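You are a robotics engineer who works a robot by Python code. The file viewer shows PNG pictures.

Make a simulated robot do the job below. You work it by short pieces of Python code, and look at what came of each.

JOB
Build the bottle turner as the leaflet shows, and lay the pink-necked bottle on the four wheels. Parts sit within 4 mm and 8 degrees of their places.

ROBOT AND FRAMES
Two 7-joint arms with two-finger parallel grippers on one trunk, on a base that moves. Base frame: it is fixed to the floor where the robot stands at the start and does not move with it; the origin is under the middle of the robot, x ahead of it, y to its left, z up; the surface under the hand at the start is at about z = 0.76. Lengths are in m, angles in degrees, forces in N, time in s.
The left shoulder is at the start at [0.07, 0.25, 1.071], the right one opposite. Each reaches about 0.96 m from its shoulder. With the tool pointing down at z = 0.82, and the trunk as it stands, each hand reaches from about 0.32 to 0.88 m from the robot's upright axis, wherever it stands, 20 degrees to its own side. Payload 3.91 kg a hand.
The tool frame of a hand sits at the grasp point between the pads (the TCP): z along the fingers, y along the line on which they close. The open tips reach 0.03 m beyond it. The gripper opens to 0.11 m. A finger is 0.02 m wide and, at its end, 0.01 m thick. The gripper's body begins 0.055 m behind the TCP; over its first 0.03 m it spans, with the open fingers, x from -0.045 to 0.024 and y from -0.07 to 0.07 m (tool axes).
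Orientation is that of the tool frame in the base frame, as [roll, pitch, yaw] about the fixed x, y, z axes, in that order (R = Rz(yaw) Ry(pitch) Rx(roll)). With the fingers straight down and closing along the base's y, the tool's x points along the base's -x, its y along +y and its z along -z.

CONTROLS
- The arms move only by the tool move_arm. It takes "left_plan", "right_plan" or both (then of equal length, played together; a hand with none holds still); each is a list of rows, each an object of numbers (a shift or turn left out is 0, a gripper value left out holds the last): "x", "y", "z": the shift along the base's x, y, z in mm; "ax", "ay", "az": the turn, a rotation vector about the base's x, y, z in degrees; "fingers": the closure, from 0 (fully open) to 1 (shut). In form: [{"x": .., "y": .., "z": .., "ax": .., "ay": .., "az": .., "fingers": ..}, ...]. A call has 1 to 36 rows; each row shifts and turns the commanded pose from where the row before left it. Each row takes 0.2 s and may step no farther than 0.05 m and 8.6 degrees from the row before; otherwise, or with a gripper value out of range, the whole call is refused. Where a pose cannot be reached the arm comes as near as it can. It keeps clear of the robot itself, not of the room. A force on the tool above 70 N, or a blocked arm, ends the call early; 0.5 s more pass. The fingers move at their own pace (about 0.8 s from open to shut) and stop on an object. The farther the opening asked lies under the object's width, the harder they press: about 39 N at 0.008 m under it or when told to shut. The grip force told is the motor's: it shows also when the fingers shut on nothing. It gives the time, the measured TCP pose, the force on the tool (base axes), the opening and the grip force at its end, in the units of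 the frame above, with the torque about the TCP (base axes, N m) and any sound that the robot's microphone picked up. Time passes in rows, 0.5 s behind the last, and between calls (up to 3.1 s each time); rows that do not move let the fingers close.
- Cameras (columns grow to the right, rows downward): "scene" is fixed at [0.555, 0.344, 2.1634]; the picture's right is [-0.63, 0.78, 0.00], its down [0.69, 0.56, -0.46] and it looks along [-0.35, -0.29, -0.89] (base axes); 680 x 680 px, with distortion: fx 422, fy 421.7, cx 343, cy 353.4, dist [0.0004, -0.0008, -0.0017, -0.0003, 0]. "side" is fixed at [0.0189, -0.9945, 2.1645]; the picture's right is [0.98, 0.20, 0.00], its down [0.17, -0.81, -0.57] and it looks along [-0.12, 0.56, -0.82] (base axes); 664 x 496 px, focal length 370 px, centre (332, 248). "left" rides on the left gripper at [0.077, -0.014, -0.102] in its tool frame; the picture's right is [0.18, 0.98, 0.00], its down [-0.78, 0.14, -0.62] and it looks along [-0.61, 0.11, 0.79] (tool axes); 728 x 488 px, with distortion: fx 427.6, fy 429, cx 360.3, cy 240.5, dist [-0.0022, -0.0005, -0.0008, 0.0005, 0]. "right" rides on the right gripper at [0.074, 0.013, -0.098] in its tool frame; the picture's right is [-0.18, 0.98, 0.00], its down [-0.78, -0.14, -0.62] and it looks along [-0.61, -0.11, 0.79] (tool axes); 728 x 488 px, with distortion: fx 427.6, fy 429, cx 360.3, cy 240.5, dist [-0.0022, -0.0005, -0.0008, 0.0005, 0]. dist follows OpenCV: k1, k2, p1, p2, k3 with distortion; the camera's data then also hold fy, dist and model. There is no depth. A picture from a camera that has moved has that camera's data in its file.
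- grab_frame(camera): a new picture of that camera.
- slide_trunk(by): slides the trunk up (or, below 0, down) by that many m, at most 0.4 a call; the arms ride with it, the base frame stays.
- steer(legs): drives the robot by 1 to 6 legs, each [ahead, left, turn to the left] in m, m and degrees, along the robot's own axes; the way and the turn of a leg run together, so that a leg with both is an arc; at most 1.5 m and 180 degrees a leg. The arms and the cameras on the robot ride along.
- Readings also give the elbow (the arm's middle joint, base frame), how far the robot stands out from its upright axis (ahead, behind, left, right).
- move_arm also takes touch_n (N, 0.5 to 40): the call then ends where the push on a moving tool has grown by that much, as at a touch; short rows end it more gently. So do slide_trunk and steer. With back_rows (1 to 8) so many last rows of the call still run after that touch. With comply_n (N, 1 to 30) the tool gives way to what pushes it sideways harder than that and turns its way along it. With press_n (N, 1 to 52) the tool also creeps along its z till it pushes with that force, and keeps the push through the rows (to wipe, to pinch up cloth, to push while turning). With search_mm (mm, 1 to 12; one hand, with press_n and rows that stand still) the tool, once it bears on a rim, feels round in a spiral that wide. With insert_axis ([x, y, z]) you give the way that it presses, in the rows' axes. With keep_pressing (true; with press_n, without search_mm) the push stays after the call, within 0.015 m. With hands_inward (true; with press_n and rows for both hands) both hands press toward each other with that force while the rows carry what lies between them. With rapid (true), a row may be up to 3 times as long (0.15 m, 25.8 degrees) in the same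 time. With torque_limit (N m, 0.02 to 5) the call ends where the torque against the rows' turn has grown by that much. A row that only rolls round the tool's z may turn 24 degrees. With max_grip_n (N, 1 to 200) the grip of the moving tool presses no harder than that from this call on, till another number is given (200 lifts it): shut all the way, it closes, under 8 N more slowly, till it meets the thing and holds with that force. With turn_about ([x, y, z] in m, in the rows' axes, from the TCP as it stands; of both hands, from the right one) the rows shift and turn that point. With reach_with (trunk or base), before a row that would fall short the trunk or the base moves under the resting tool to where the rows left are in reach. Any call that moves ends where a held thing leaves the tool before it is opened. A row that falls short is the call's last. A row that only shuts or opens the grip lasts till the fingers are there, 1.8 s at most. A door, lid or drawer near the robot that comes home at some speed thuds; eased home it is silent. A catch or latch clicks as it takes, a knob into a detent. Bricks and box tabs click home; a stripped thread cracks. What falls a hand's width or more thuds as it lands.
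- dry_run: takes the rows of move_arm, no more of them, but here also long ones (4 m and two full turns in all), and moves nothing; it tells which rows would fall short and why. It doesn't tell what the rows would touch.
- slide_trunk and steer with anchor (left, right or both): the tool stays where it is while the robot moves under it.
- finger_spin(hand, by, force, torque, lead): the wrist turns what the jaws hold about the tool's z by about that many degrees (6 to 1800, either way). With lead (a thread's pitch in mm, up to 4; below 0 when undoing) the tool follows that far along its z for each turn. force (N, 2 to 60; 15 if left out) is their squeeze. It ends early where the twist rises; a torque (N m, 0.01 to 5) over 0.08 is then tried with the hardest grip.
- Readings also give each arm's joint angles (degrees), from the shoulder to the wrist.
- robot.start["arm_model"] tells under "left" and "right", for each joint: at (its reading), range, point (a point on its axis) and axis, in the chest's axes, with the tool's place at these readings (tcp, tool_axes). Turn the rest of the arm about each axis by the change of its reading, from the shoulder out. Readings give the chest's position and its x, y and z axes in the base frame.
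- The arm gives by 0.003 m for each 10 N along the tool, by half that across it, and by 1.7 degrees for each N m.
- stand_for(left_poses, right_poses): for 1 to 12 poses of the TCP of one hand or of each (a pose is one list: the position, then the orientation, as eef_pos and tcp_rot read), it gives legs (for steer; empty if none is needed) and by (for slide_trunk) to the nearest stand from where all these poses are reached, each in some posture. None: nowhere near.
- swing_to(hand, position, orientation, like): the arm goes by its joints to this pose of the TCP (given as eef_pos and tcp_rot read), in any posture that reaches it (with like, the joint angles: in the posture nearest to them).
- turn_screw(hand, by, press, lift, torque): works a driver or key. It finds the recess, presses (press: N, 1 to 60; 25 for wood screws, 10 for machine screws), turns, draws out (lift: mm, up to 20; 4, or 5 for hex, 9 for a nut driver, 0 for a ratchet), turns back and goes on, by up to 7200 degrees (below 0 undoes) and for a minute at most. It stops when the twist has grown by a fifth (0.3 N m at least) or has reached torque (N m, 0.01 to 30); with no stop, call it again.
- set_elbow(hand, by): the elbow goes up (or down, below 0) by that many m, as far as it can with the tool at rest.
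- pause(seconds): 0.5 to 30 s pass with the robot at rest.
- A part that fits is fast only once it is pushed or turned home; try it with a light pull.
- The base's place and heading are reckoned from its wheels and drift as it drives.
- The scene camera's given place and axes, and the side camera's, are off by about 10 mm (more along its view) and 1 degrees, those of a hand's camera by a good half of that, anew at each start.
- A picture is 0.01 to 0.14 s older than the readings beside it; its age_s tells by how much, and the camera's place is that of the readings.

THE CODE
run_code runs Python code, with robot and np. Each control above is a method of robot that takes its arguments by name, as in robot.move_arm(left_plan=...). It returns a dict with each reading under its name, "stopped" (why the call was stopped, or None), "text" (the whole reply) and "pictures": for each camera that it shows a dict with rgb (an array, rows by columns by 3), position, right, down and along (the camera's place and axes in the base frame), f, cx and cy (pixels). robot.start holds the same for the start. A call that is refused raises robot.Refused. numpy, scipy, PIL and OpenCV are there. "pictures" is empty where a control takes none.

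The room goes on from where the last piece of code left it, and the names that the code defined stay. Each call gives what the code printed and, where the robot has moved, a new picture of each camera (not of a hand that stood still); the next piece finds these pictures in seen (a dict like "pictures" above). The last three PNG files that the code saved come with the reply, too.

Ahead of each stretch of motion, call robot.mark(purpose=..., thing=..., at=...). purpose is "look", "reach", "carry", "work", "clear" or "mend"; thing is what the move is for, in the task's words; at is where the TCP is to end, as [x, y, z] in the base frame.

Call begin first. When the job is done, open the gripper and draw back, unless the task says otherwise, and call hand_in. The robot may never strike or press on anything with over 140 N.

Request:
begin()

```text
The code runs in /workdir/runs/start0.
clock: 0.0
left_eef_pos: [0.521, 0.3017, 1.0231]
left_tcp_rot: [-180.0, -0.2, -180.0]
left_ft_force: [-0.9, 0.4, -0.3]
left_torque: [-0.03, -0.01, 0.02]
left_opening: 0.1099
left_grip_force: 0.1
left_joint angles: [84.1, 54.6, -59.5, 110.3, 95.9, -115.2, 56.2]
left_elbow: [0.3139, 0.5662, 1.0559]
right_eef_pos: [0.4881, -0.1086, 1.0165]
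right_tcp_rot: [-179.8, -0.1, 180.0]
right_ft_force: [-0.3, -0.8, -0.4]
right_torque: [-0.03, 0.03, 0.02]
right_opening: 0.1102
right_grip_force: 0.1
right_joint angles: [90.0, 32.6, -67.8, 113.0, -81.1, 110.4, -97.9]
right_elbow: [0.416, -0.4502, 1.0805]
trunk travel left (down, up): [-0.506, 0.434]
robot x, y, heading: [0.0041, -0.0002, -0.1]
stands out: [0.578, 0.29, 0.651, 0.528]
chest position: [0.0033, 0.0, 1.0705]
chest axes: [[1.0, 0.0, -0.0039], [0.0, 1.0, -0.0007], [0.0039, 0.0007, 1.0]]
at 0 s; pictures: scene, right, left, side
```

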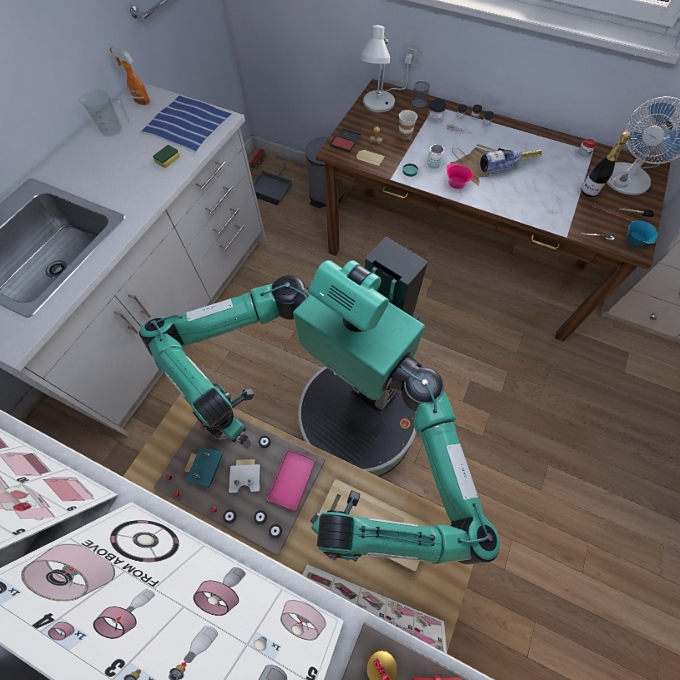

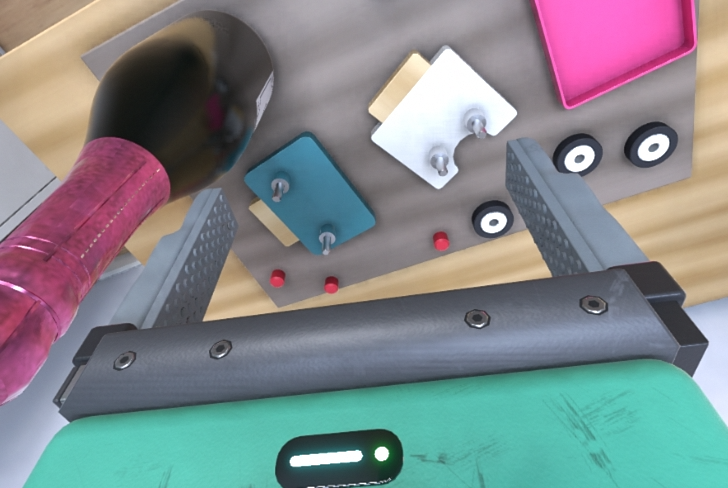

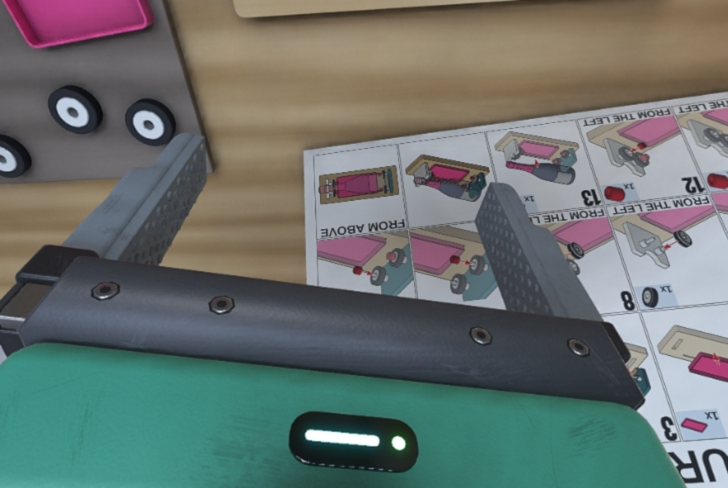

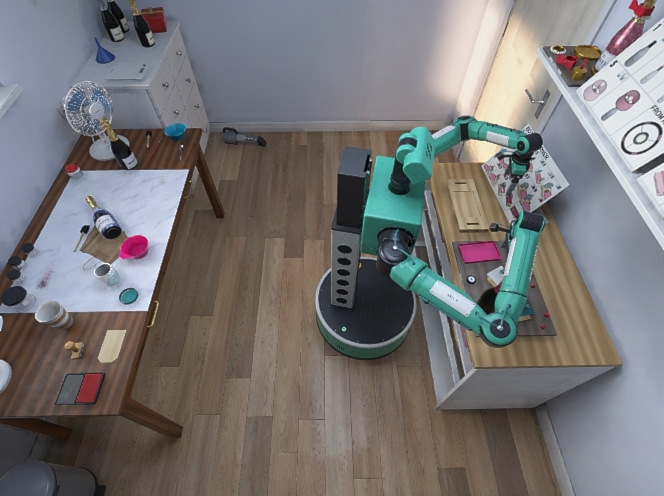

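```python
import cv2, os
from PIL import Image
print(os.getcwd())
st=robot.start
print({k:(v if k not in('pictures','text') else None) for k,v in st.items()})
P=st['pictures']
for k,p in P.items():
    print(k,{a:(b if a!='rgb' else b.shape) for a,b in p.items()})
def crop(img,x0,y0,x1,y1,s=4,name='c.png',rot=None):
    a=img[y0:y1,x0:x1]
    a=cv2.resize(a,None,fx=s,fy=s,interpolation=cv2.INTER_CUBIC)
    if rot is not None: a=cv2.rotate(a,rot)
    Image.fromarray(a).save(name)
crop(P['left']['rgb'],290,80,728,488,3,'a.png',cv2.ROTATE_180)
crop(P['scene']['rgb'],130,390,470,670,4,'b.png')
crop(P['side']['rgb'],420,130,620,380,5,'c.png')
```

```text
/workdir/runs/start0
{'stopped': None, 'text': None, 'clock': 0.0, 'left_eef_pos': [0.521, 0.3017, 1.0231], 'left_tcp_rot': [-180.0, -0.2, -180.0], 'left_ft_force': [-0.9, 0.4, -0.3], 'left_torque': [-0.03, -0.01, 0.02], 'left_opening': 0.1099, 'left_grip_force': 0.1, 'left_joint angles': [84.1, 54.6, -59.5, 110.3, 95.9, -115.2, 56.2], 'left_elbow': [0.3139, 0.5662, 1.0559], 'right_eef_pos': [0.4881, -0.1086, 1.0165], 'right_tcp_rot': [-179.8, -0.1, 180.0], 'right_ft_force': [-0.3, -0.8, -0.4], 'right_torque': [-0.03, 0.03, 0.02], 'right_opening': 0.1102, 'right_grip_force': 0.1, 'right_joint angles': [90.0, 32.6, -67.8, 113.0, -81.1, 110.4, -97.9], 'right_elbow': [0.416, -0.4502, 1.0805], 'trunk travel left (down, up)': [-0.506, 0.434], 'robot x, y, heading': [0.0041, -0.0002, -0.1], 'stands out': [0.578, 0.29, 0.651, 0.528], 'chest position': [0.0033, 0.0, 1.0705], 'chest axes': [[1.0, 0.0, -0.0039], [0.0, 1.0, -0.0007], [0.0039, 0.0007, 1.0]], 'pictures': None, 'arm_model': {'left': {'at': [84.15, 54.59, -59.48, 110.34, 95.91, -115.21, 56.17], 'range': [[-66.0, 170.0], [-23.0, 147.0], [-147.0, 147.0], [2.0, 144.0], [-164.0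, 164.0], [-115.0, 115.0], [-172.0, 172.0]], 'point': [[0.0659, 0.1737, 0.0007], [0.0659, 0.2493, 0.0008], [0.1351, 0.3471, -0.006], [0.3115, 0.5653, -0.0131], [0.3869, 0.4881, 0.0397], [0.513, 0.299, 0.1475], [0.5134, 0.2991, 0.0925]], 'axis': [[0.0, -1.0, -0.0007], [0.0981, -0.0007, 0.9952], [-0.5767, -0.815, 0.0563], [0.3274, -0.2937, -0.8981], [-0.5014, 0.7516, -0.4286], [-0.8304, -0.5572, -0.0058], [-0.0064, -0.0008, 1.0]], 'slides': [False, False, False, False, False, False, False], 'tcp': [0.5143, 0.2992, -0.0425], 'tool_axes': [[-1.0, -0.0005, -0.0064], [-0.0005, 1.0, 0.0008], [0.0064, 0.0008, -1.0]]}, 'right': {'at': [89.98, 32.58, -67.8, 113.02, -81.13, 110.36, -97.95], 'range': [[-66.0, 170.0], [-23.0, 147.0], [-147.0, 147.0], [2.0, 144.0], [-164.0, 164.0], [-115.0, 115.0], [-172.0, 172.0]], 'point': [[0.0659, -0.1751, 0.0005], [0.0659, -0.2507, 0.0004], [0.167, -0.3153, 0.0007], [0.4129, -0.4505, 0.0091], [0.4474, -0.3444, 0.0534], [0.4796, -0.1108, 0.1412], [0.48, -0.1108, 0.0862]], 'axis': [[0.0, -1.0, -0.0007], [0.0036, 0.0007, -1.0], [0.8427, -0.5384, 0.0027], [-0.2068, -0.319, 0.9249], [0.128, 0.9284, 0.3489], [-0.9903, 0.139, -0.0067], [0.0068, 0.0, -1.0]], 'slides': [False, False, False, False, False, False, False], 'tcp': [0.4809, -0.1108, -0.0488], 'tool_axes': [[-1.0, 0.0007, -0.0068], [0.0007, 1.0, 0.0], [0.0068, 0.0, -1.0]]}}}
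scene {'position': array([0.555 , 0.344 , 2.1634]), 'right': array([-0.6265,  0.7795,  0.    ]), 'down': array([ 0.6939,  0.5577, -0.4555]), 'along': array([-0.355 , -0.2853, -0.8903]), 'f': 422.0, 'cx': 343.0, 'cy': 353.4, 'fy': 421.7, 'dist': array([ 0.0004, -0.0008, -0.0017, -0.0003,  0.    ]), 'model': 'radial', 'age_s': 0.088, 'rgb': (680, 680, 3)}
right {'position': array([ 0.415 , -0.0954,  1.1149]), 'right': array([ 0.1799,  0.9837, -0.001 ]), 'down': array([ 0.7762, -0.1413,  0.6144]), 'along': array([ 0.6042, -0.1113, -0.789 ]), 'f': 427.6, 'cx': 360.3, 'cy': 240.5, 'fy': 429.0, 'dist': array([-0.0022, -0.0005, -0.0008,  0.0005,  0.    ]), 'model': 'radial', 'age_s': 0.108, 'rgb': (488, 728, 3)}
left {'position': array([0.445 , 0.2874, 1.1248]), 'right': array([-1.798e-01,  9.837e-01, -8.000e-04]), 'down': array([0.7759, 0.1424, 0.6145]), 'along': array([ 0.6047,  0.1098, -0.7889]), 'f': 427.6, 'cx': 360.3, 'cy': 240.5, 'fy': 429.0, 'dist': array([-0.0022, -0.0005, -0.0008,  0.0005,  0.    ]), 'model': 'radial', 'age_s': 0.113, 'rgb': (488, 728, 3)}
side {'position': array([ 0.0189, -0.9945,  2.1645]), 'right': array([0.9793, 0.2023, 0.    ]), 'down': array([ 0.1663, -0.8051, -0.5694]), 'along': array([-0.1152,  0.5576, -0.8221]), 'f': 370.4, 'cx': 332.0, 'cy': 248.0, 'age_s': 0.119, 'rgb': (496, 664, 3)}
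at 0 s; pictures: a.png, b.png, c.png
```

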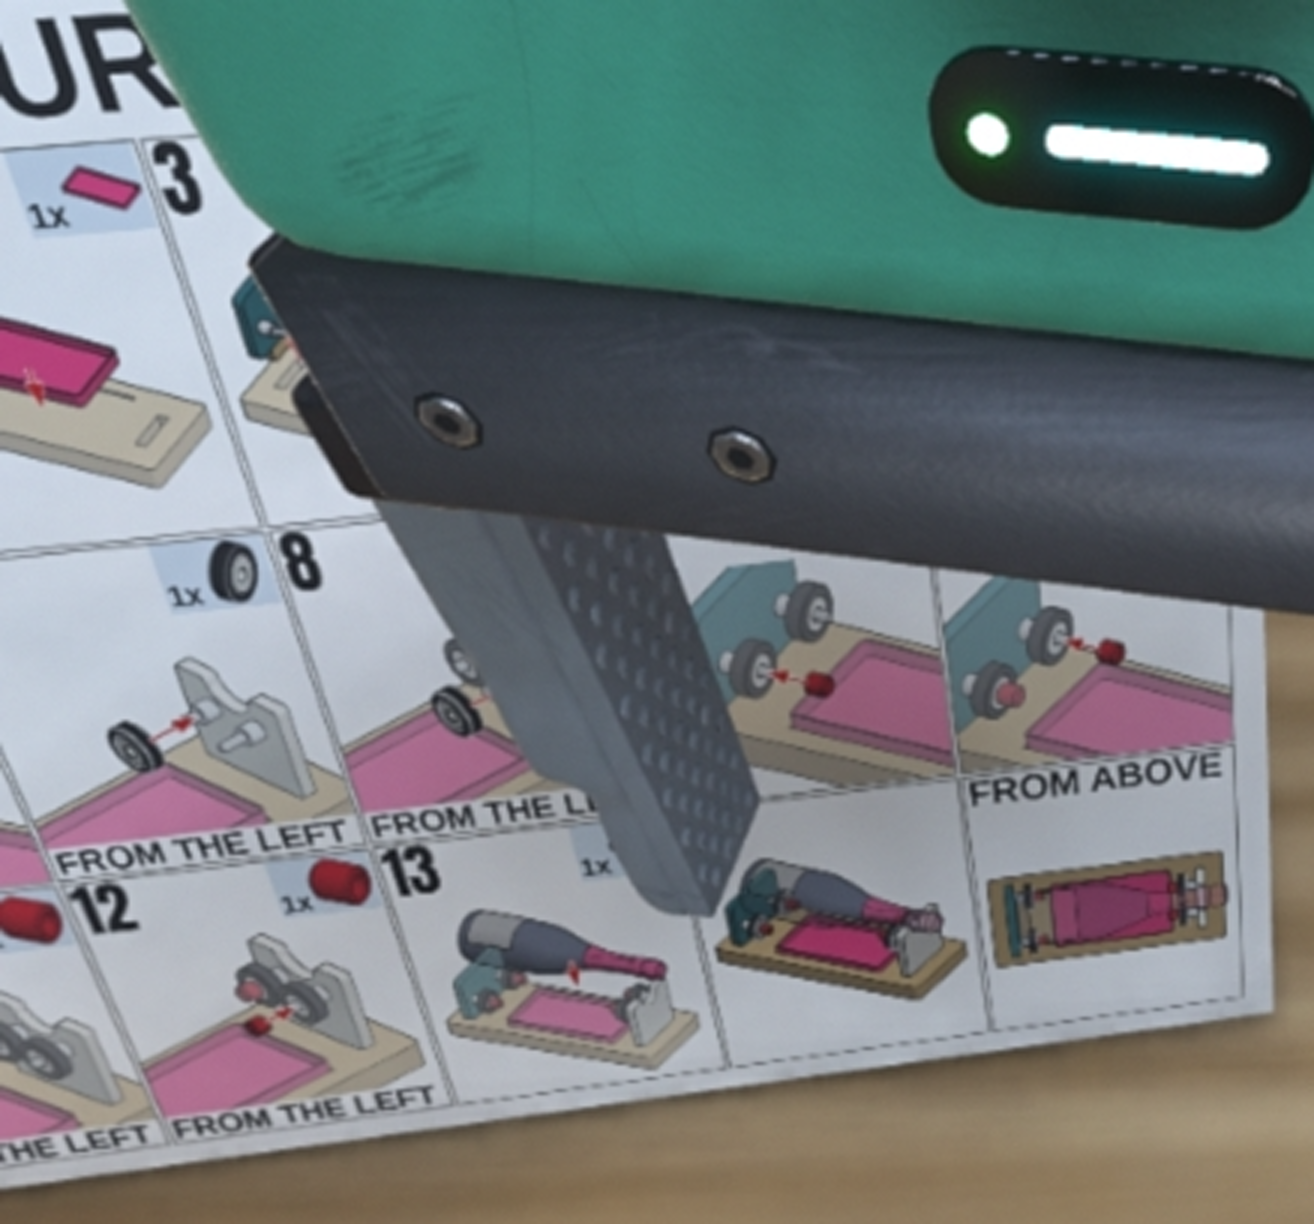

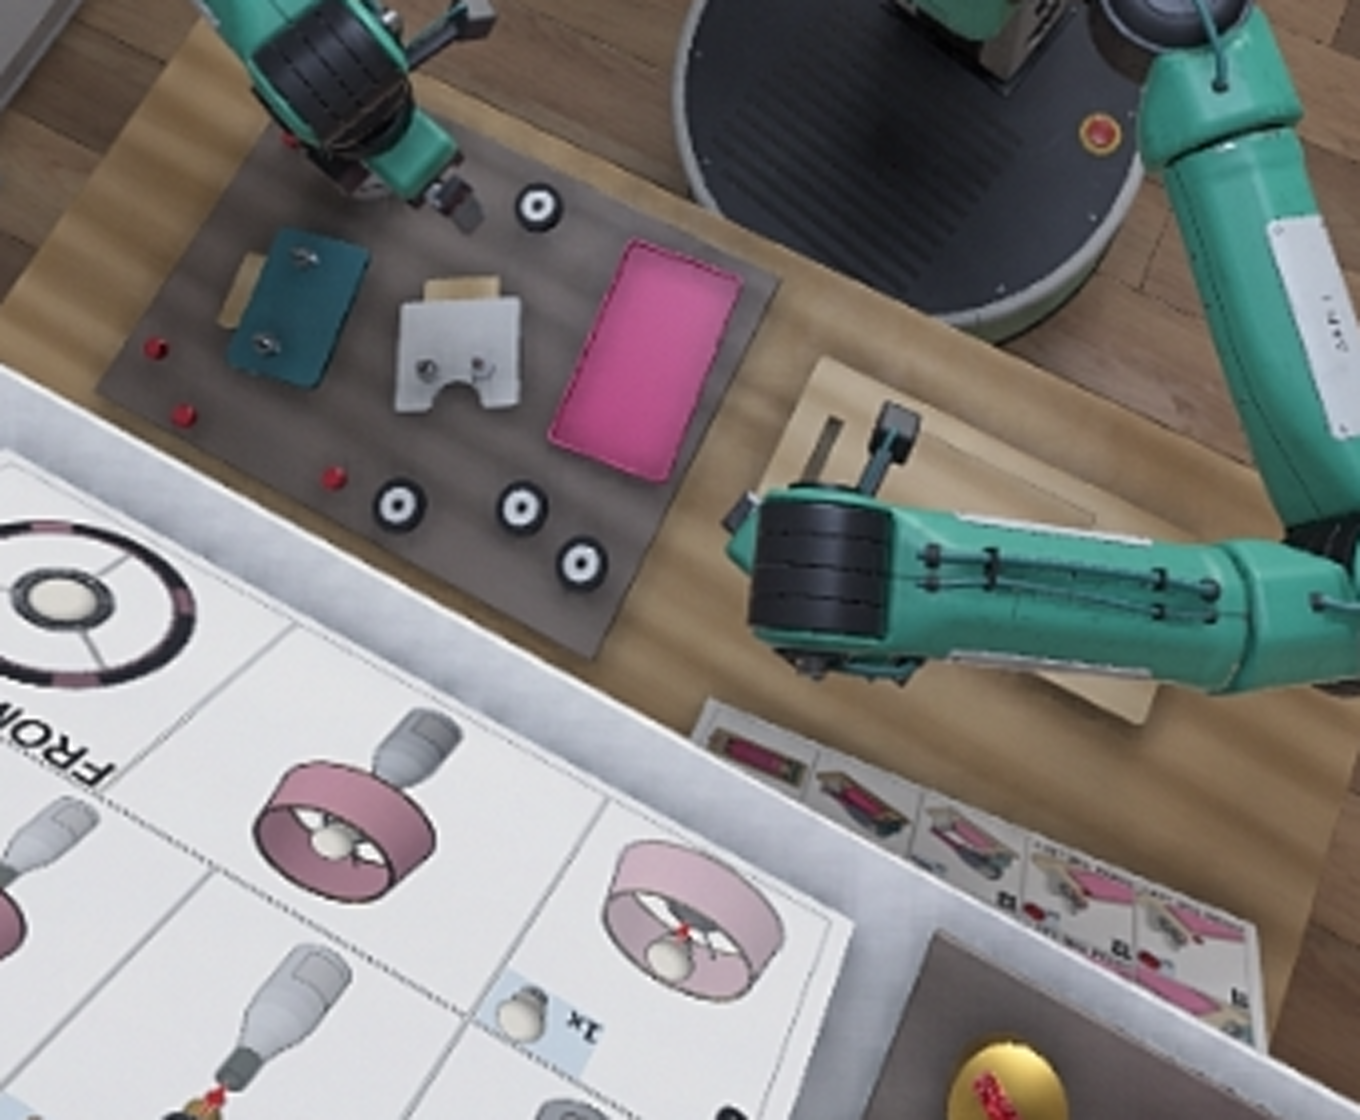

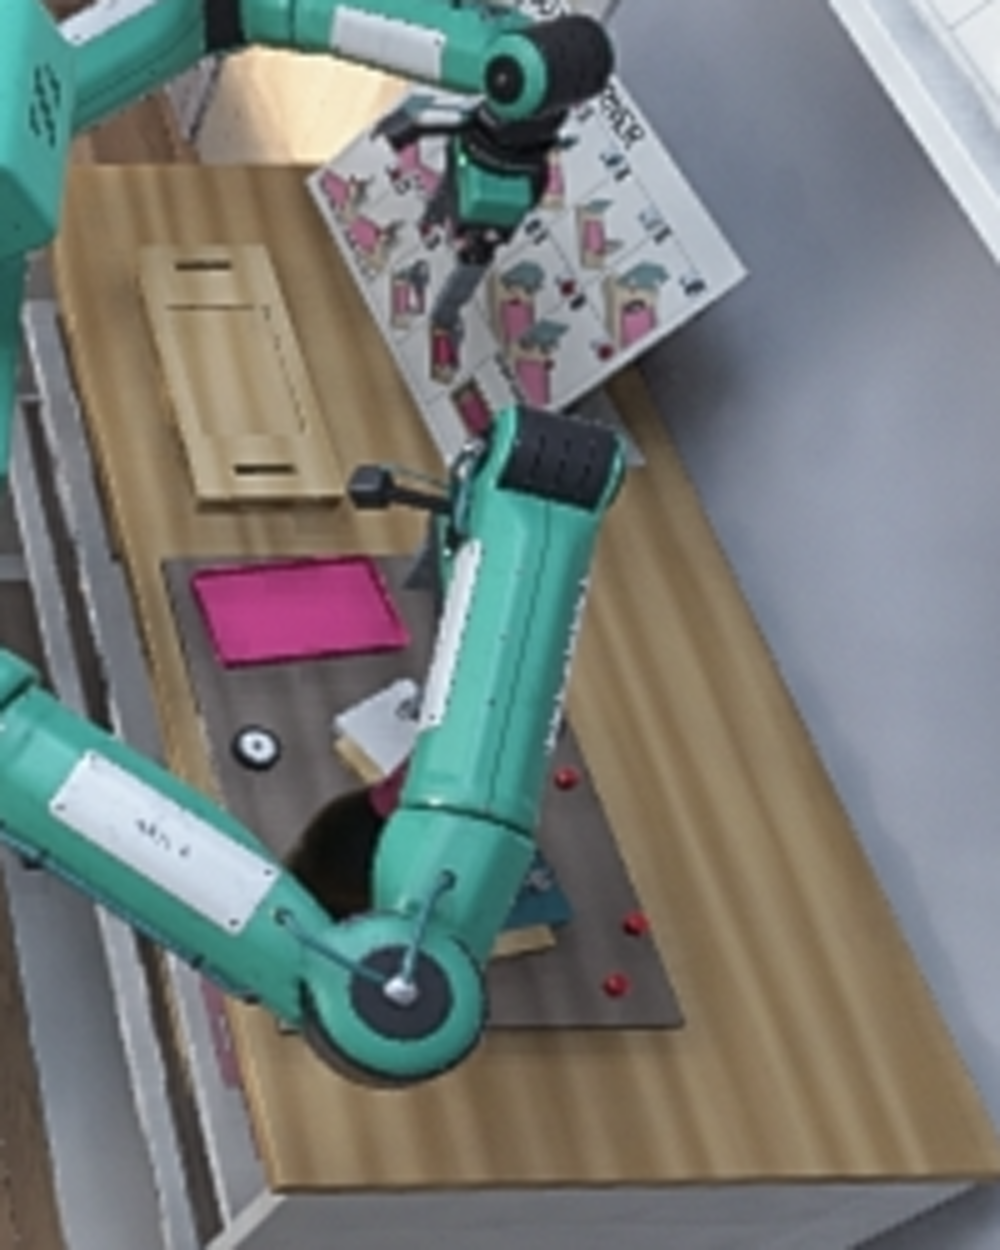

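```python
from scipy.spatial.transform import Rotation as Rot
def K(p): return np.array([[p['f'],0,p['cx']],[0,p.get('fy',p['f']),p['cy']],[0,0,1.]])
def D(p): return np.array(p.get('dist',np.zeros(5)),float)
def RC(p):
    M=np.array([p['right'],p['down'],p['along']],float)
    u,s,vt=np.linalg.svd(M); return u@vt
def proj(p,X):
    X=np.asarray(X,float); sh=X.shape[:-1]
    Xc=(X.reshape(-1,3)-p['position'])@RC(p).T
    x=Xc[:,0]/Xc[:,2]; y=Xc[:,1]/Xc[:,2]
    k1,k2,p1,p2,k3=D(p); r2=x*x+y*y
    rad=1+k1*r2+k2*r2*r2+k3*r2**3
    xd=x*rad+2*p1*x*y+p2*(r2+2*x*x); yd=y*rad+p1*(r2+2*y*y)+2*p2*x*y
    k=K(p)
    return np.stack([k[0,0]*xd+k[0,2],k[1,1]*yd+k[1,2]],-1).reshape(sh+(2,))
def ray(p,uv):
    uv=np.asarray(uv,float).reshape(-1,1,2)
    n=cv2.undistortPoints(uv,K(p),D(p)).reshape(-1,2)
    d=np.c_[n,np.ones(len(n))]@RC(p)
    return d/np.linalg.norm(d,axis=1,keepdims=True)
def back(p,uv,z):
    d=ray(p,uv); t=(z-p['position'][2])/d[:,2]
    return (p['position']+d*t[:,None]).squeeze()
def tri(obs):
    A=np.zeros((3,3));b=np.zeros(3)
    for p,uv in obs:
        d=ray(p,uv)[0]; M=np.eye(3)-np.outer(d,d); A+=M; b+=M@p['position']
    X=np.linalg.solve(A,b)
    return X,[np.round(proj(p,X)-np.array(uv),1) for p,uv in obs]
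def topview(p,z,x0,x1,y0,y1,res=0.0005,name=None,grid=0.05):
    # picture: up = +x, left = +y
    xs=np.arange(x1,x0,-res); ys=np.arange(y1,y0,-res)
    Y,X=np.meshgrid(ys,xs)
    uv=proj(p,np.stack([X,Y,np.full_like(X,z)],-1)).astype(np.float32)
    im=cv2.remap(p['rgb'],uv[...,0],uv[...,1],cv2.INTER_CUBIC).copy()
    if grid:
        ov=im.copy()
        for x in np.arange(np.ceil(x0/grid)*grid,x1,grid):
            r=int(round((x1-x)/res)); cv2.line(ov,(0,r),(im.shape[1],r),(0,255,255),1); cv2.putText(im,'%.3f'%x,(2,r-2),0,0.45,(255,255,0),1); cv2.putText(ov,'%.3f'%x,(2,r-2),0,0.45,(255,255,0),1)
        for y in np.arange(np.ceil(y0/grid)*grid,y1,grid):
            c=int(round((y1-y)/res)); cv2.line(ov,(c,0),(c,im.shape[0]),(0,255,255),1); cv2.putText(im,'%.3f'%y,(c+2,12),0,0.45,(255,255,0),1); cv2.putText(ov,'%.3f'%y,(c+2,12),0,0.45,(255,255,0),1)
        im=cv2.addWeighted(im,0.7,ov,0.3,0)
    if name: Image.fromarray(im).save(name)
    return im
np.set_printoptions(precision=4,suppress=True)
r=robot.grab_frame(camera='scene'); print(r.keys(), r.get('clock'))
topview(P['scene'],0.762,0.25,0.8,-0.4,0.7,0.0008,'a.png')
topview(P['side'],0.762,0.25,0.8,-0.4,0.7,0.0008,'b.png')
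topview(P['right'],0.762,0.25,0.8,-0.4,0.25,0.0005,'c.png');
```

```text
dict_keys(['stopped', 'text', 'taken', 'pictures']) None
at 0 s; pictures: a.png, b.png, c.png
```

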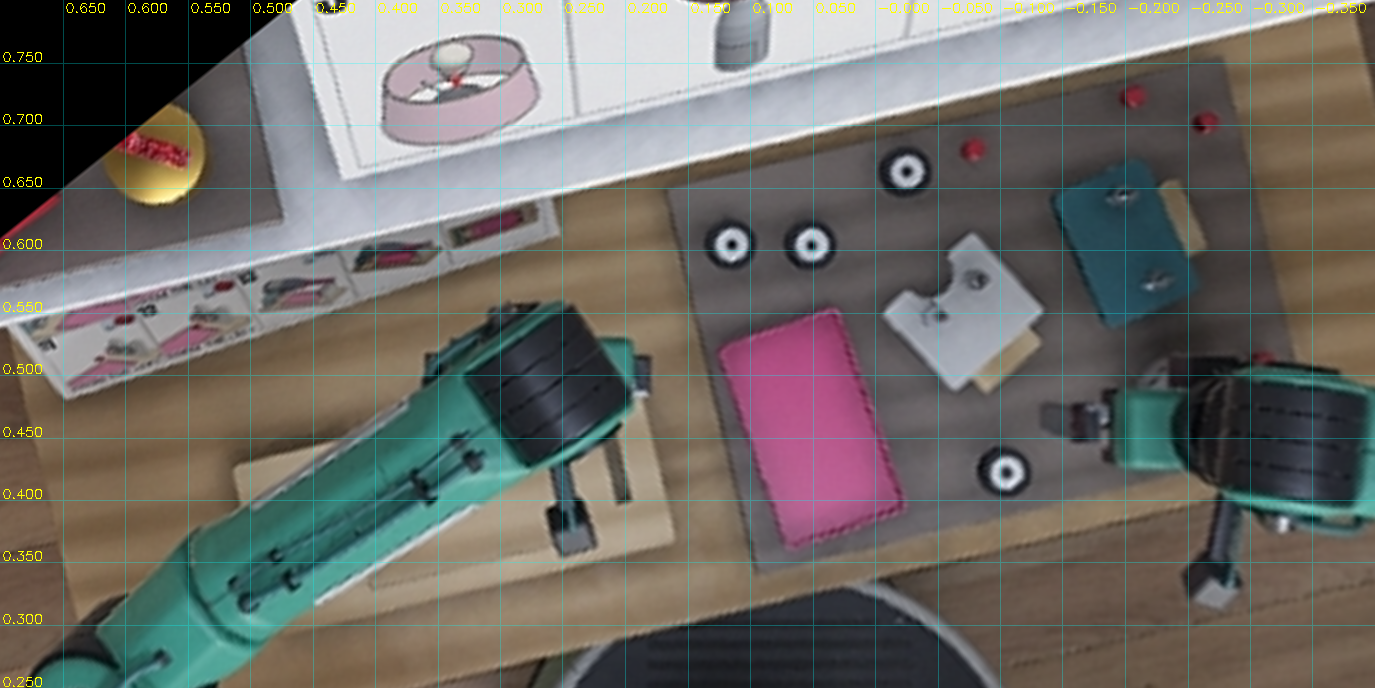

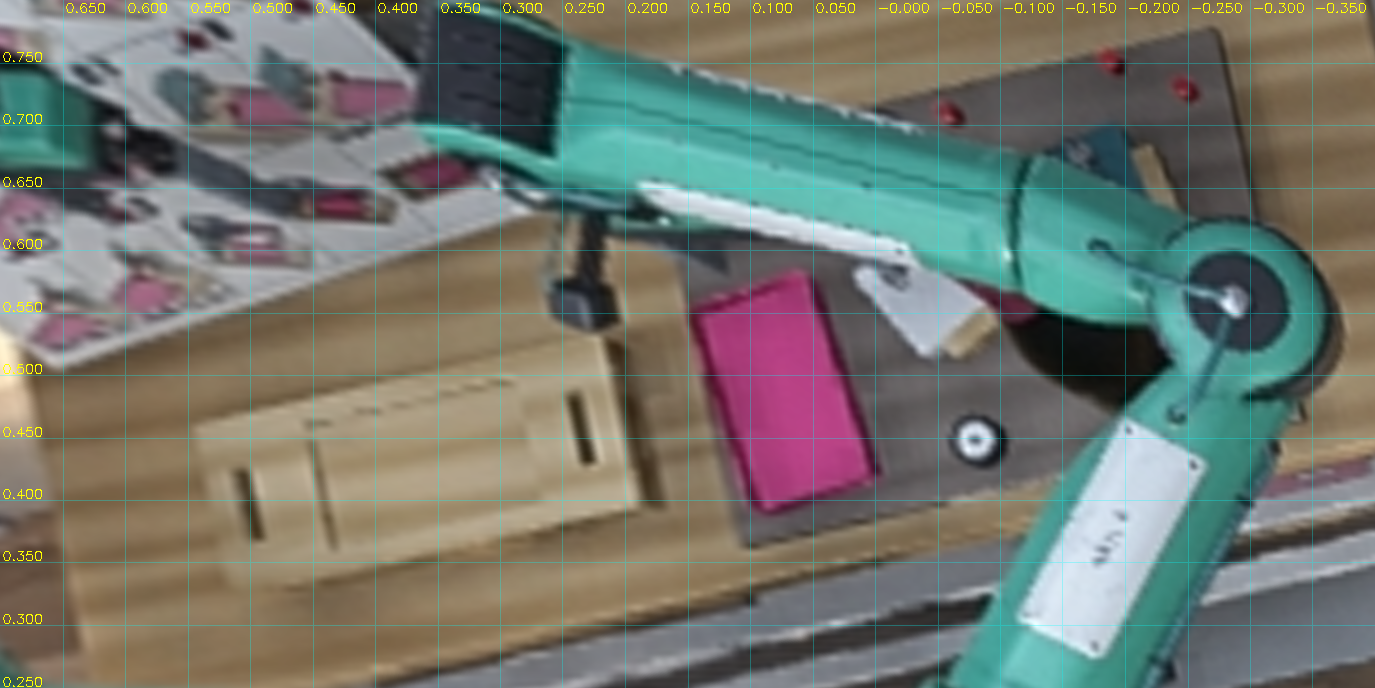

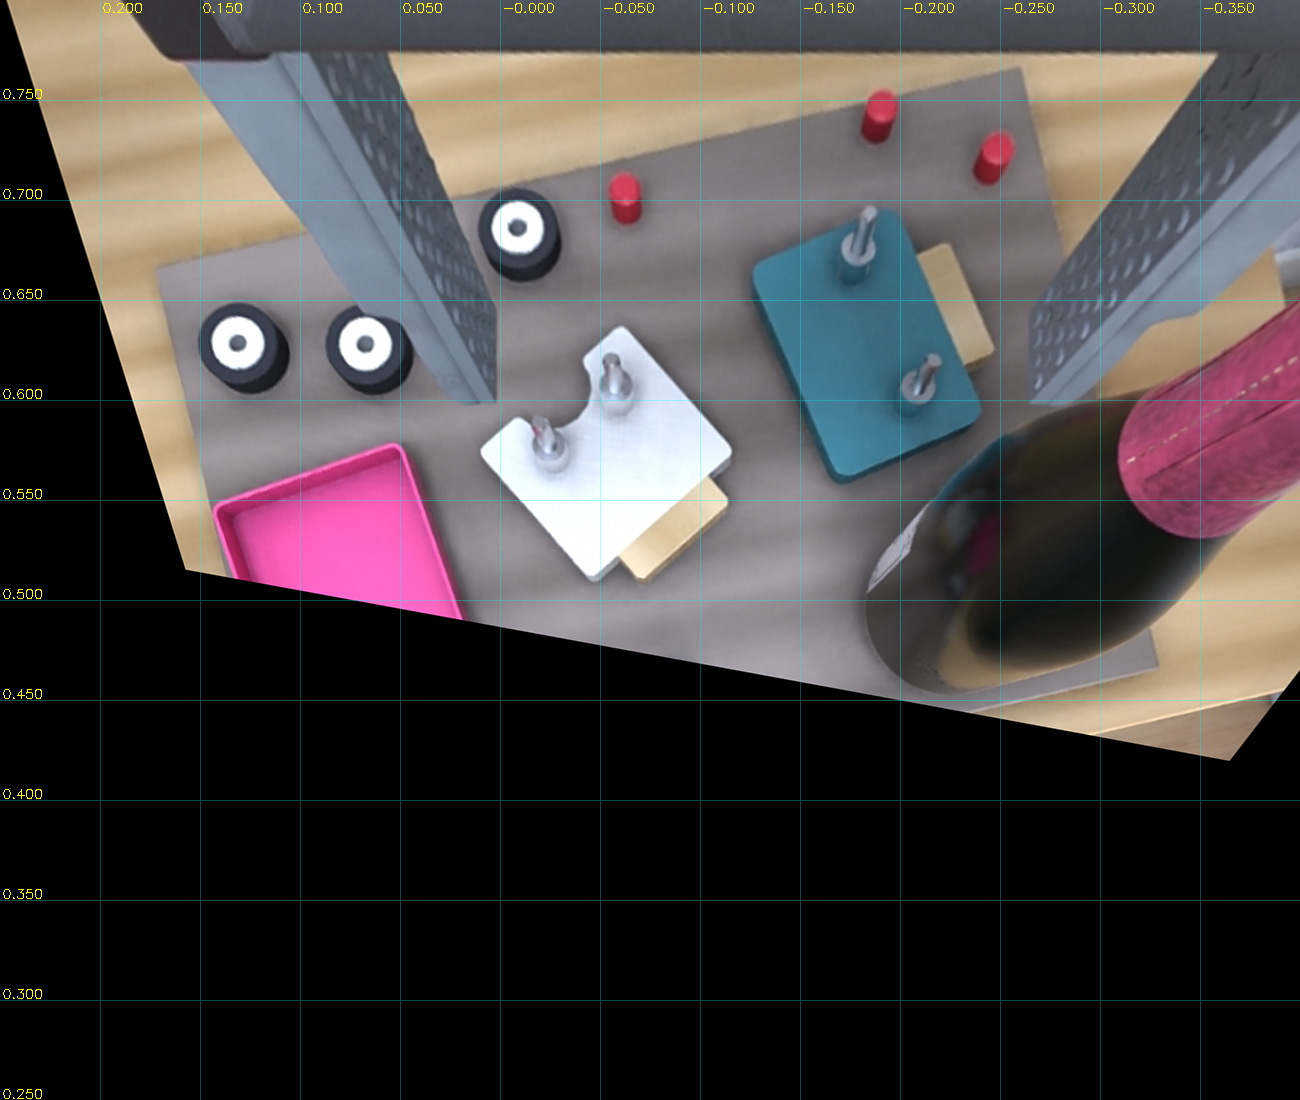

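```python
def zoom(p,x0,y0,x1,y1,s=6,name='z.png',pts=None,step=10,gain=1.0,lines=None,ret=False):
    img=p['rgb'] if isinstance(p,dict) else p
    M=np.array([[s,0,-(x0)*s],[0,s,-(y0)*s]],float)
    a=cv2.warpAffine(img,M,(int((x1-x0)*s),int((y1-y0)*s)),flags=cv2.INTER_CUBIC)
    if gain!=1: a=(255*(a/255.)**(1/gain)).astype(np.uint8)
    a=np.ascontiguousarray(a)
    for x in range(int(np.ceil(x0/step)*step),int(x1),step):
        c=int((x-x0)*s); cv2.line(a,(c,0),(c,8),(255,255,0),1); cv2.putText(a,str(x),(c-12,20),0,0.4,(255,255,0),1)
        for y in range(int(np.ceil(y0/step)*step),int(y1),step):
            cv2.circle(a,(c,int((y-y0)*s)),1,(0,255,255),-1)
    for y in range(int(np.ceil(y0/step)*step),int(y1),step):
        r=int((y-y0)*s); cv2.line(a,(0,r),(8,r),(255,255,0),1); cv2.putText(a,str(y),(10,r+4),0,0.4,(255,255,0),1)
    if pts is not None:
        for u,v in np.asarray(pts).reshape(-1,2):
            cv2.drawMarker(a,(int(round((u-x0)*s)),int(round((v-y0)*s))),(255,0,0),cv2.MARKER_CROSS,9,1)
    if lines is not None:
        for L in lines:
            q=np.round((np.asarray(L)-[x0,y0])*s*16).astype(np.int32)
            cv2.polylines(a,[q],False,(0,255,0),1,cv2.LINE_AA,4)
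    if name: Image.fromarray(a).save(name)
    if ret: return a
zoom(P['right'],170,110,390,310,6,'a.png')
zoom(P['right'],360,30,580,260,6,'b.png')
zoom(P['left'],0,0,300,260,4,'c.png',step=20)
r=robot.dry_run(left_plan=[{'x':-120,'y':120,'z':20,'ay':-30}])
print(r)
```

```text
{'stopped': None, 'text': 'every row is in reach', 'every row is in reach': '', 'pictures': {}}
at 0 s; pictures: scene, side, a.png, b.png, c.png
```

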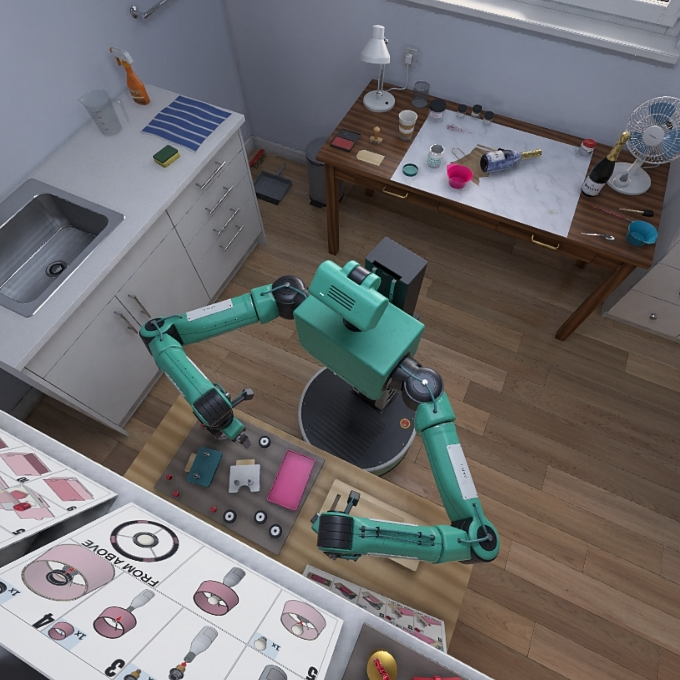

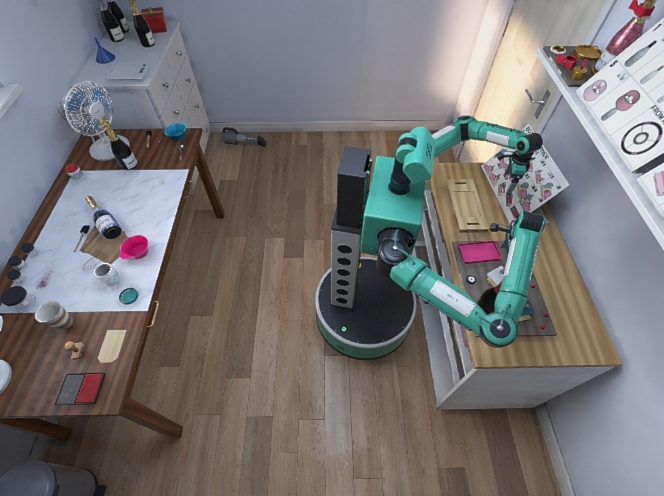

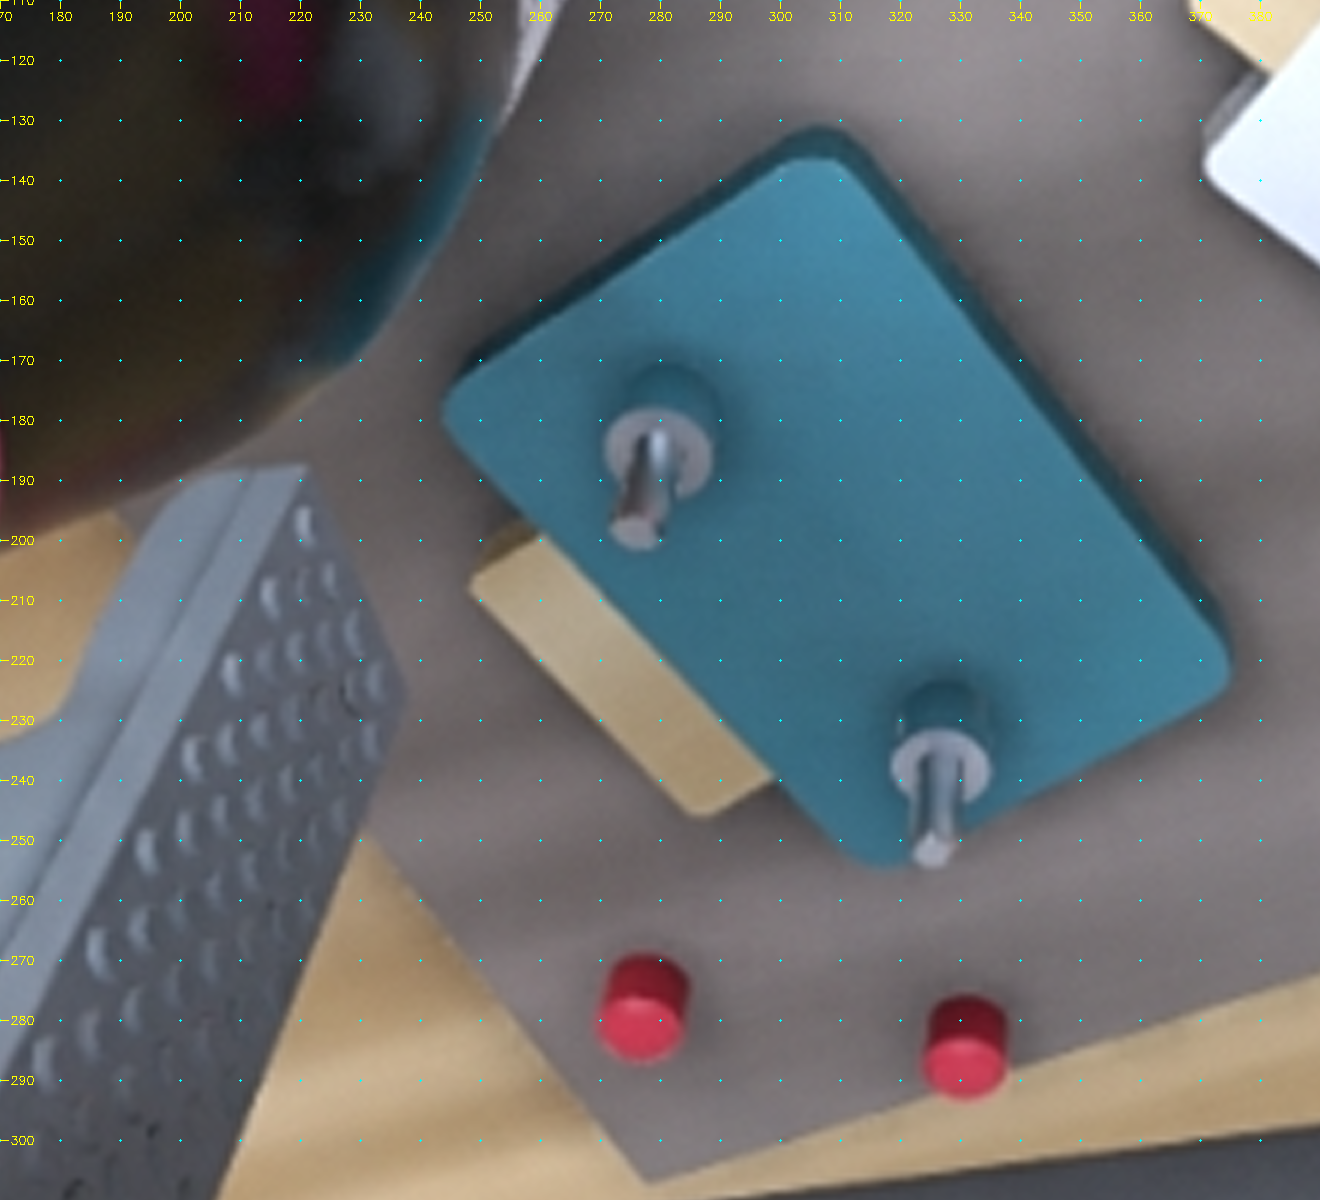

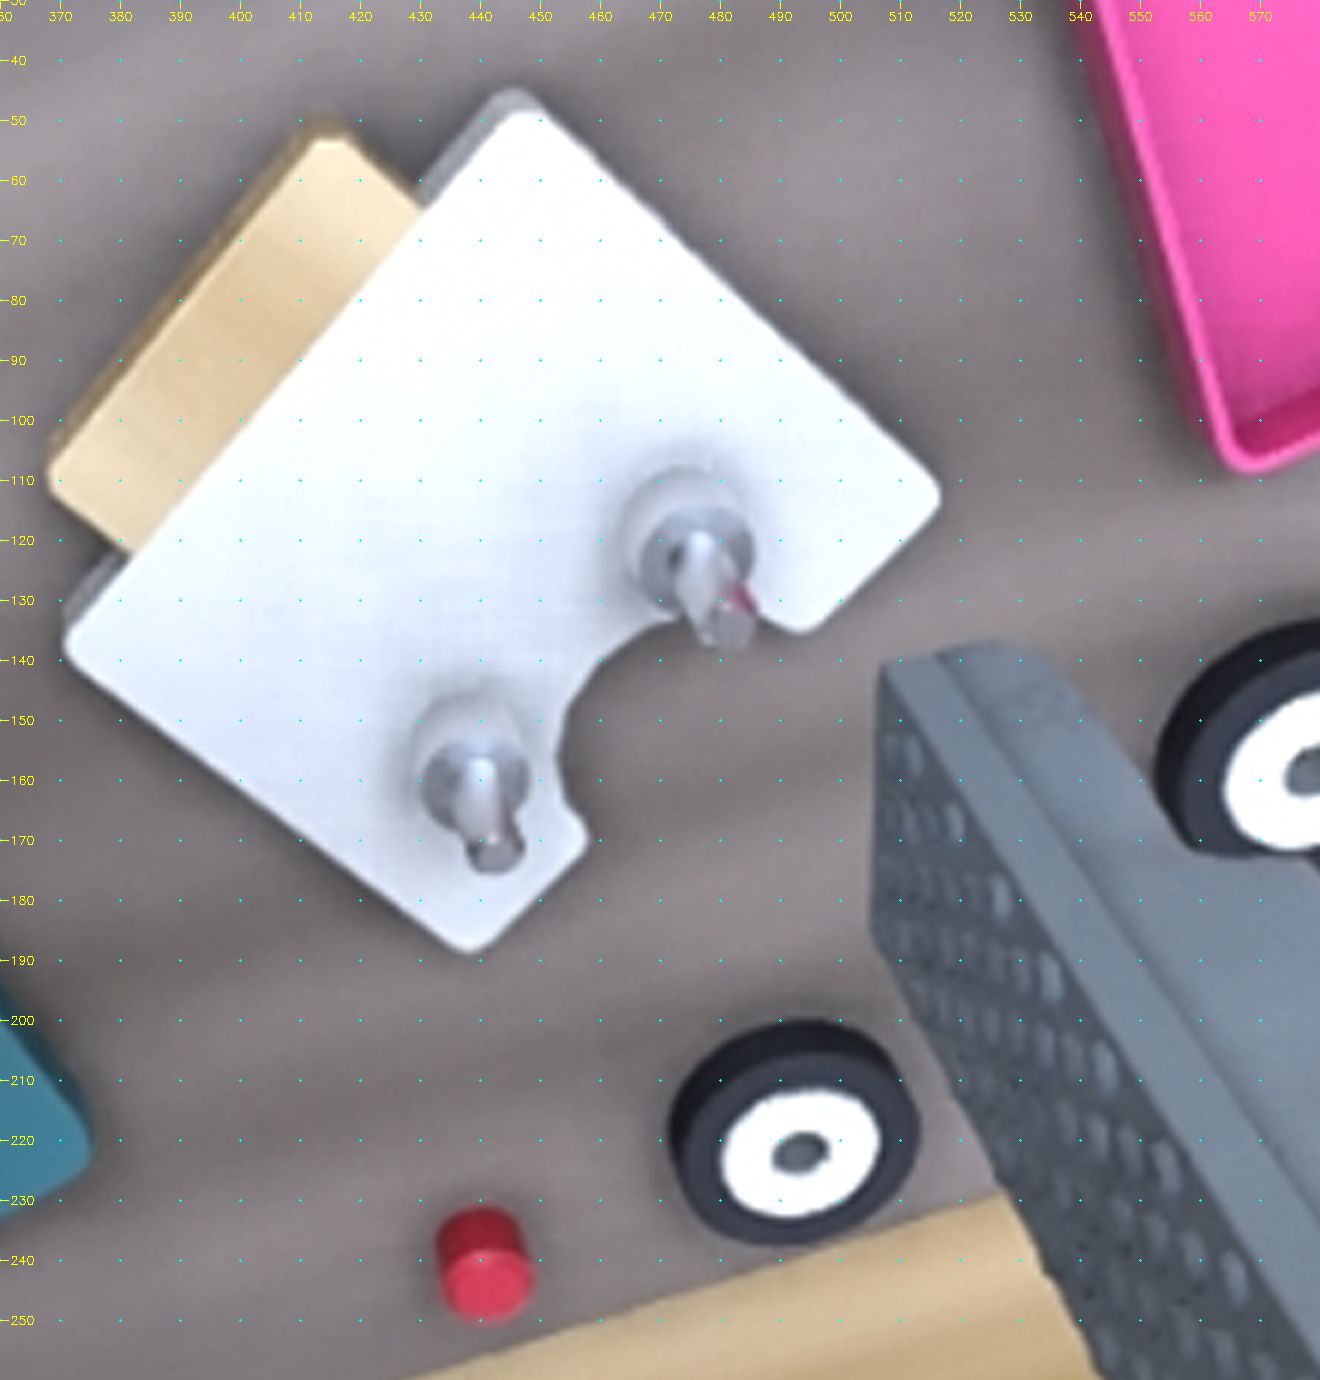

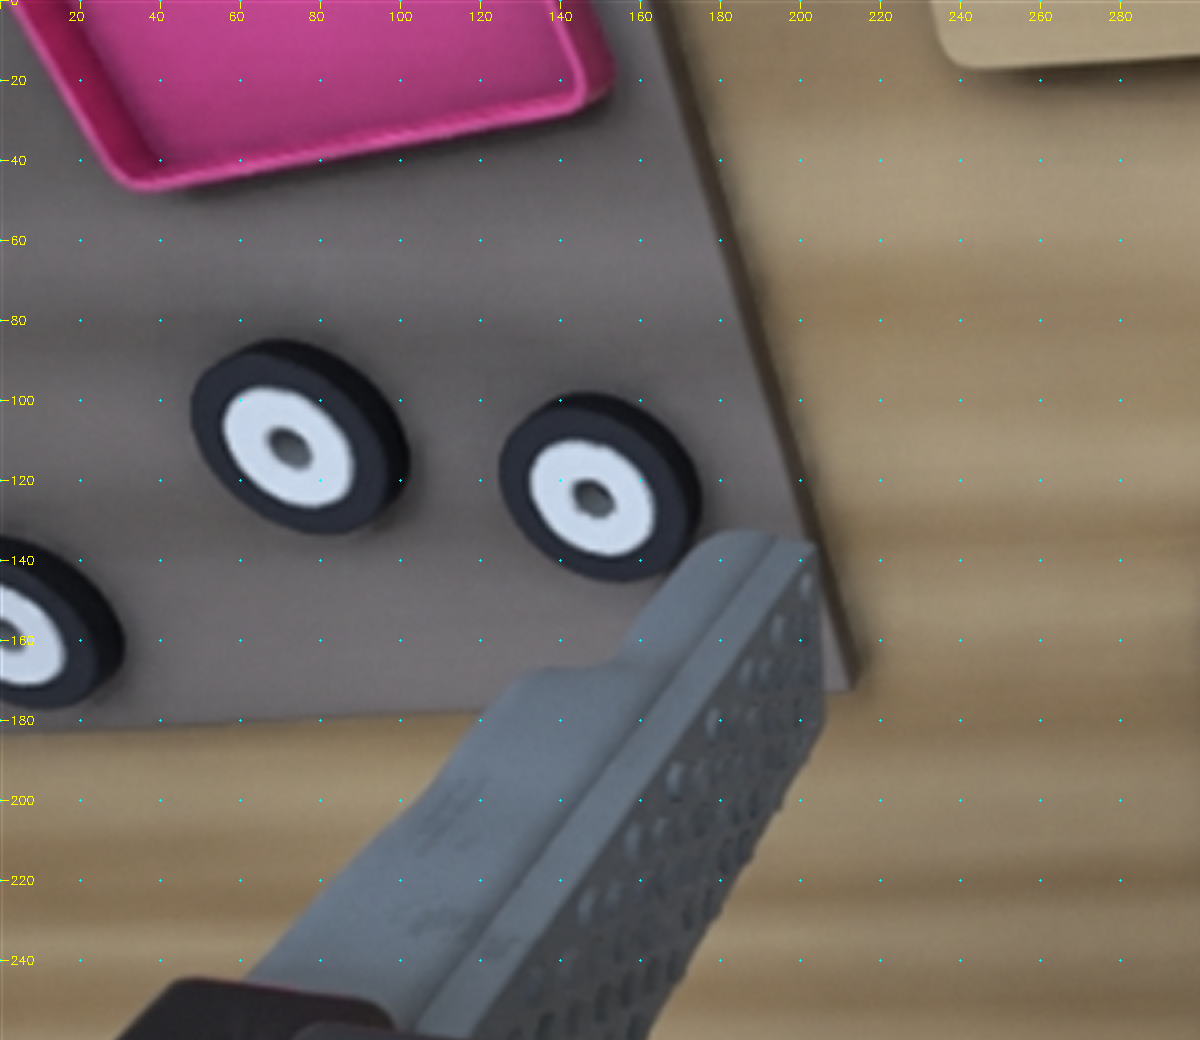

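```python
from scipy.optimize import least_squares, minimize
AM=st['arm_model']
def rpy2R(a): return Rot.from_euler('xyz',a,degrees=True).as_matrix()
def R2rpy(R): return Rot.from_matrix(R).as_euler('xyz',degrees=True)
def rv(v): return Rot.from_rotvec(np.asarray(v,float),degrees=True).as_matrix()
def Rz(a): return rv([0,0,a])
def unit(v): v=np.asarray(v,float); return v/np.linalg.norm(v)
S={'r':dict(st)}
def pose(h,r=None):
    r=r or S['r']; return np.array(r[h+'_eef_pos'],float), rpy2R(r[h+'_tcp_rot'])
# nominal hand-eye from the start
HE={}
for h in('left','right'):
    p,R=pose(h); c=P[h]
    HE[h]=(R.T@(c['position']-p), RC(c)@R)
    print(h,HE[h])
    pts=np.array([[sx*0.01,sy*0.055,0.03] for sy in(-1,1) for sx in(1,-1)])
    print(proj(c,pts@R.T+p))
def _rod(a,t):
    c,s=np.cos(t),np.sin(t); x,y,z=a; C=1-c
    return np.array([[c+x*x*C,x*y*C-z*s,x*z*C+y*s],[y*x*C+z*s,c+y*y*C,y*z*C-x*s],[z*x*C-y*s,z*y*C+x*s,c+z*z*C]])
MD={h:dict(at=np.array(AM[h]['at']),rng=np.array(AM[h]['range']),pt=np.array(AM[h]['point']),ax=np.array([unit(a) for a in AM[h]['axis']]),tcp=np.array(AM[h]['tcp']),Rt=np.array(AM[h]['tool_axes']).T) for h in AM}
def fk(h,q,cz=None,full=False):
    m=MD[h]; r=S['r']; R=np.array(r['chest axes']).T; t=np.array(r['chest position'],float)
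    if cz is not None: t=np.array([t[0],t[1],cz])
    pts=[];axs=[]
    for i in range(7):
        pts.append(R@m['pt'][i]+t); axs.append(R@m['ax'][i])
        Ri=_rod(m['ax'][i],np.radians(q[i]-m['at'][i]))
        t=t+R@(m['pt'][i]-Ri@m['pt'][i]); R=R@Ri
    p=R@m['tcp']+t; Rt=R@m['Rt']
    return (p,Rt,np.array(pts),np.array(axs)) if full else (p,Rt)
def ik(h,p,R,q0,cz=None,it=80,null=0.0):
    q=np.array(q0,float); rg=MD[h]['rng']; mid=rg.mean(1); half=(rg[:,1]-rg[:,0])/2
    for k in range(it):
        pp,RR,pts,axs=fk(h,q,cz,True)
        e=np.r_[p-pp,0.3*Rot.from_matrix(R@RR.T).as_rotvec()]
        if np.linalg.norm(e)<1e-4 and (null==0 or k>it-10): break
        J=np.vstack([np.cross(axs,pp-pts).T,0.3*axs.T])
        u=(q-mid)/half
        W=np.diag(np.clip(1-np.abs(u)**6,0.02,1))
        Ji=W@J.T@np.linalg.inv(J@W@J.T+1e-4*np.eye(6))
        dq=Ji@e
        if null and k<=it-10: dq+=(np.eye(7)-Ji@J)@(-null*u**3)
        dq=np.degrees(dq); m=np.abs(dq).max()
        if m>15: dq*=15/m
        q=np.clip(q+dq,rg[:,0],rg[:,1])
    return q,np.linalg.norm(e)
for h in('left','right'): print(fk(h,st[h+'_joint angles'],None,True)[:3])
zoom(P['left'],440,150,680,420,5,'a.png')
zoom(P['scene'],185,370,275,470,12,'b.png')
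zoom(P['side'],480,120,560,260,9,'c.png')
```

```text
left (array([ 0.0764, -0.0143, -0.1014]), array([[ 0.1798,  0.9837,  0.0015],
       [-0.7738,  0.1424, -0.6172],
       [-0.6074,  0.1098,  0.7868]]))
[[201.4238 130.862 ]
 [204.0226 183.5109]
 [519.8405 183.966 ]
 [498.5541 228.804 ]]
right (array([ 0.0733,  0.0129, -0.0983]), array([[-0.1799,  0.9837, -0.0027],
       [-0.7752, -0.1435, -0.6153],
       [-0.6056, -0.1086,  0.7883]]))
[[198.1657 181.5574]
 [220.1838 227.8832]
 [526.7663 126.0679]
 [523.4986 180.7682]]
(array([0.5176, 0.2994, 1.0253]), array([[-1.    , -0.0019,  0.0014],
       [-0.0019,  1.    ,  0.    ],
       [-0.0014,  0.    , -1.    ]]), array([[0.0692, 0.1737, 1.0708],
       [0.0692, 0.2493, 1.0709],
       [0.1384, 0.3471, 1.0637],
       [0.3147, 0.5653, 1.0556],
       [0.3904, 0.4882, 1.108 ],
       [0.5172, 0.2993, 1.2153],
       [0.5174, 0.2994, 1.1603]]))
(array([ 0.4841, -0.1111,  1.0201]), array([[-1.    ,  0.0021,  0.0026],
       [ 0.0021,  1.    , -0.0013],
       [-0.0026, -0.0013, -1.    ]]), array([[ 0.0692, -0.1751,  1.0709],
       [ 0.0692, -0.2507,  1.0708],
       [ 0.1703, -0.3153,  1.0708],
       [ 0.4162, -0.4506,  1.0784],
       [ 0.4509, -0.3445,  1.1225],
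       [ 0.4836, -0.1109,  1.2101],
       [ 0.4837, -0.1109,  1.1551]]))
at 0 s; pictures: a.png, b.png, c.png
```

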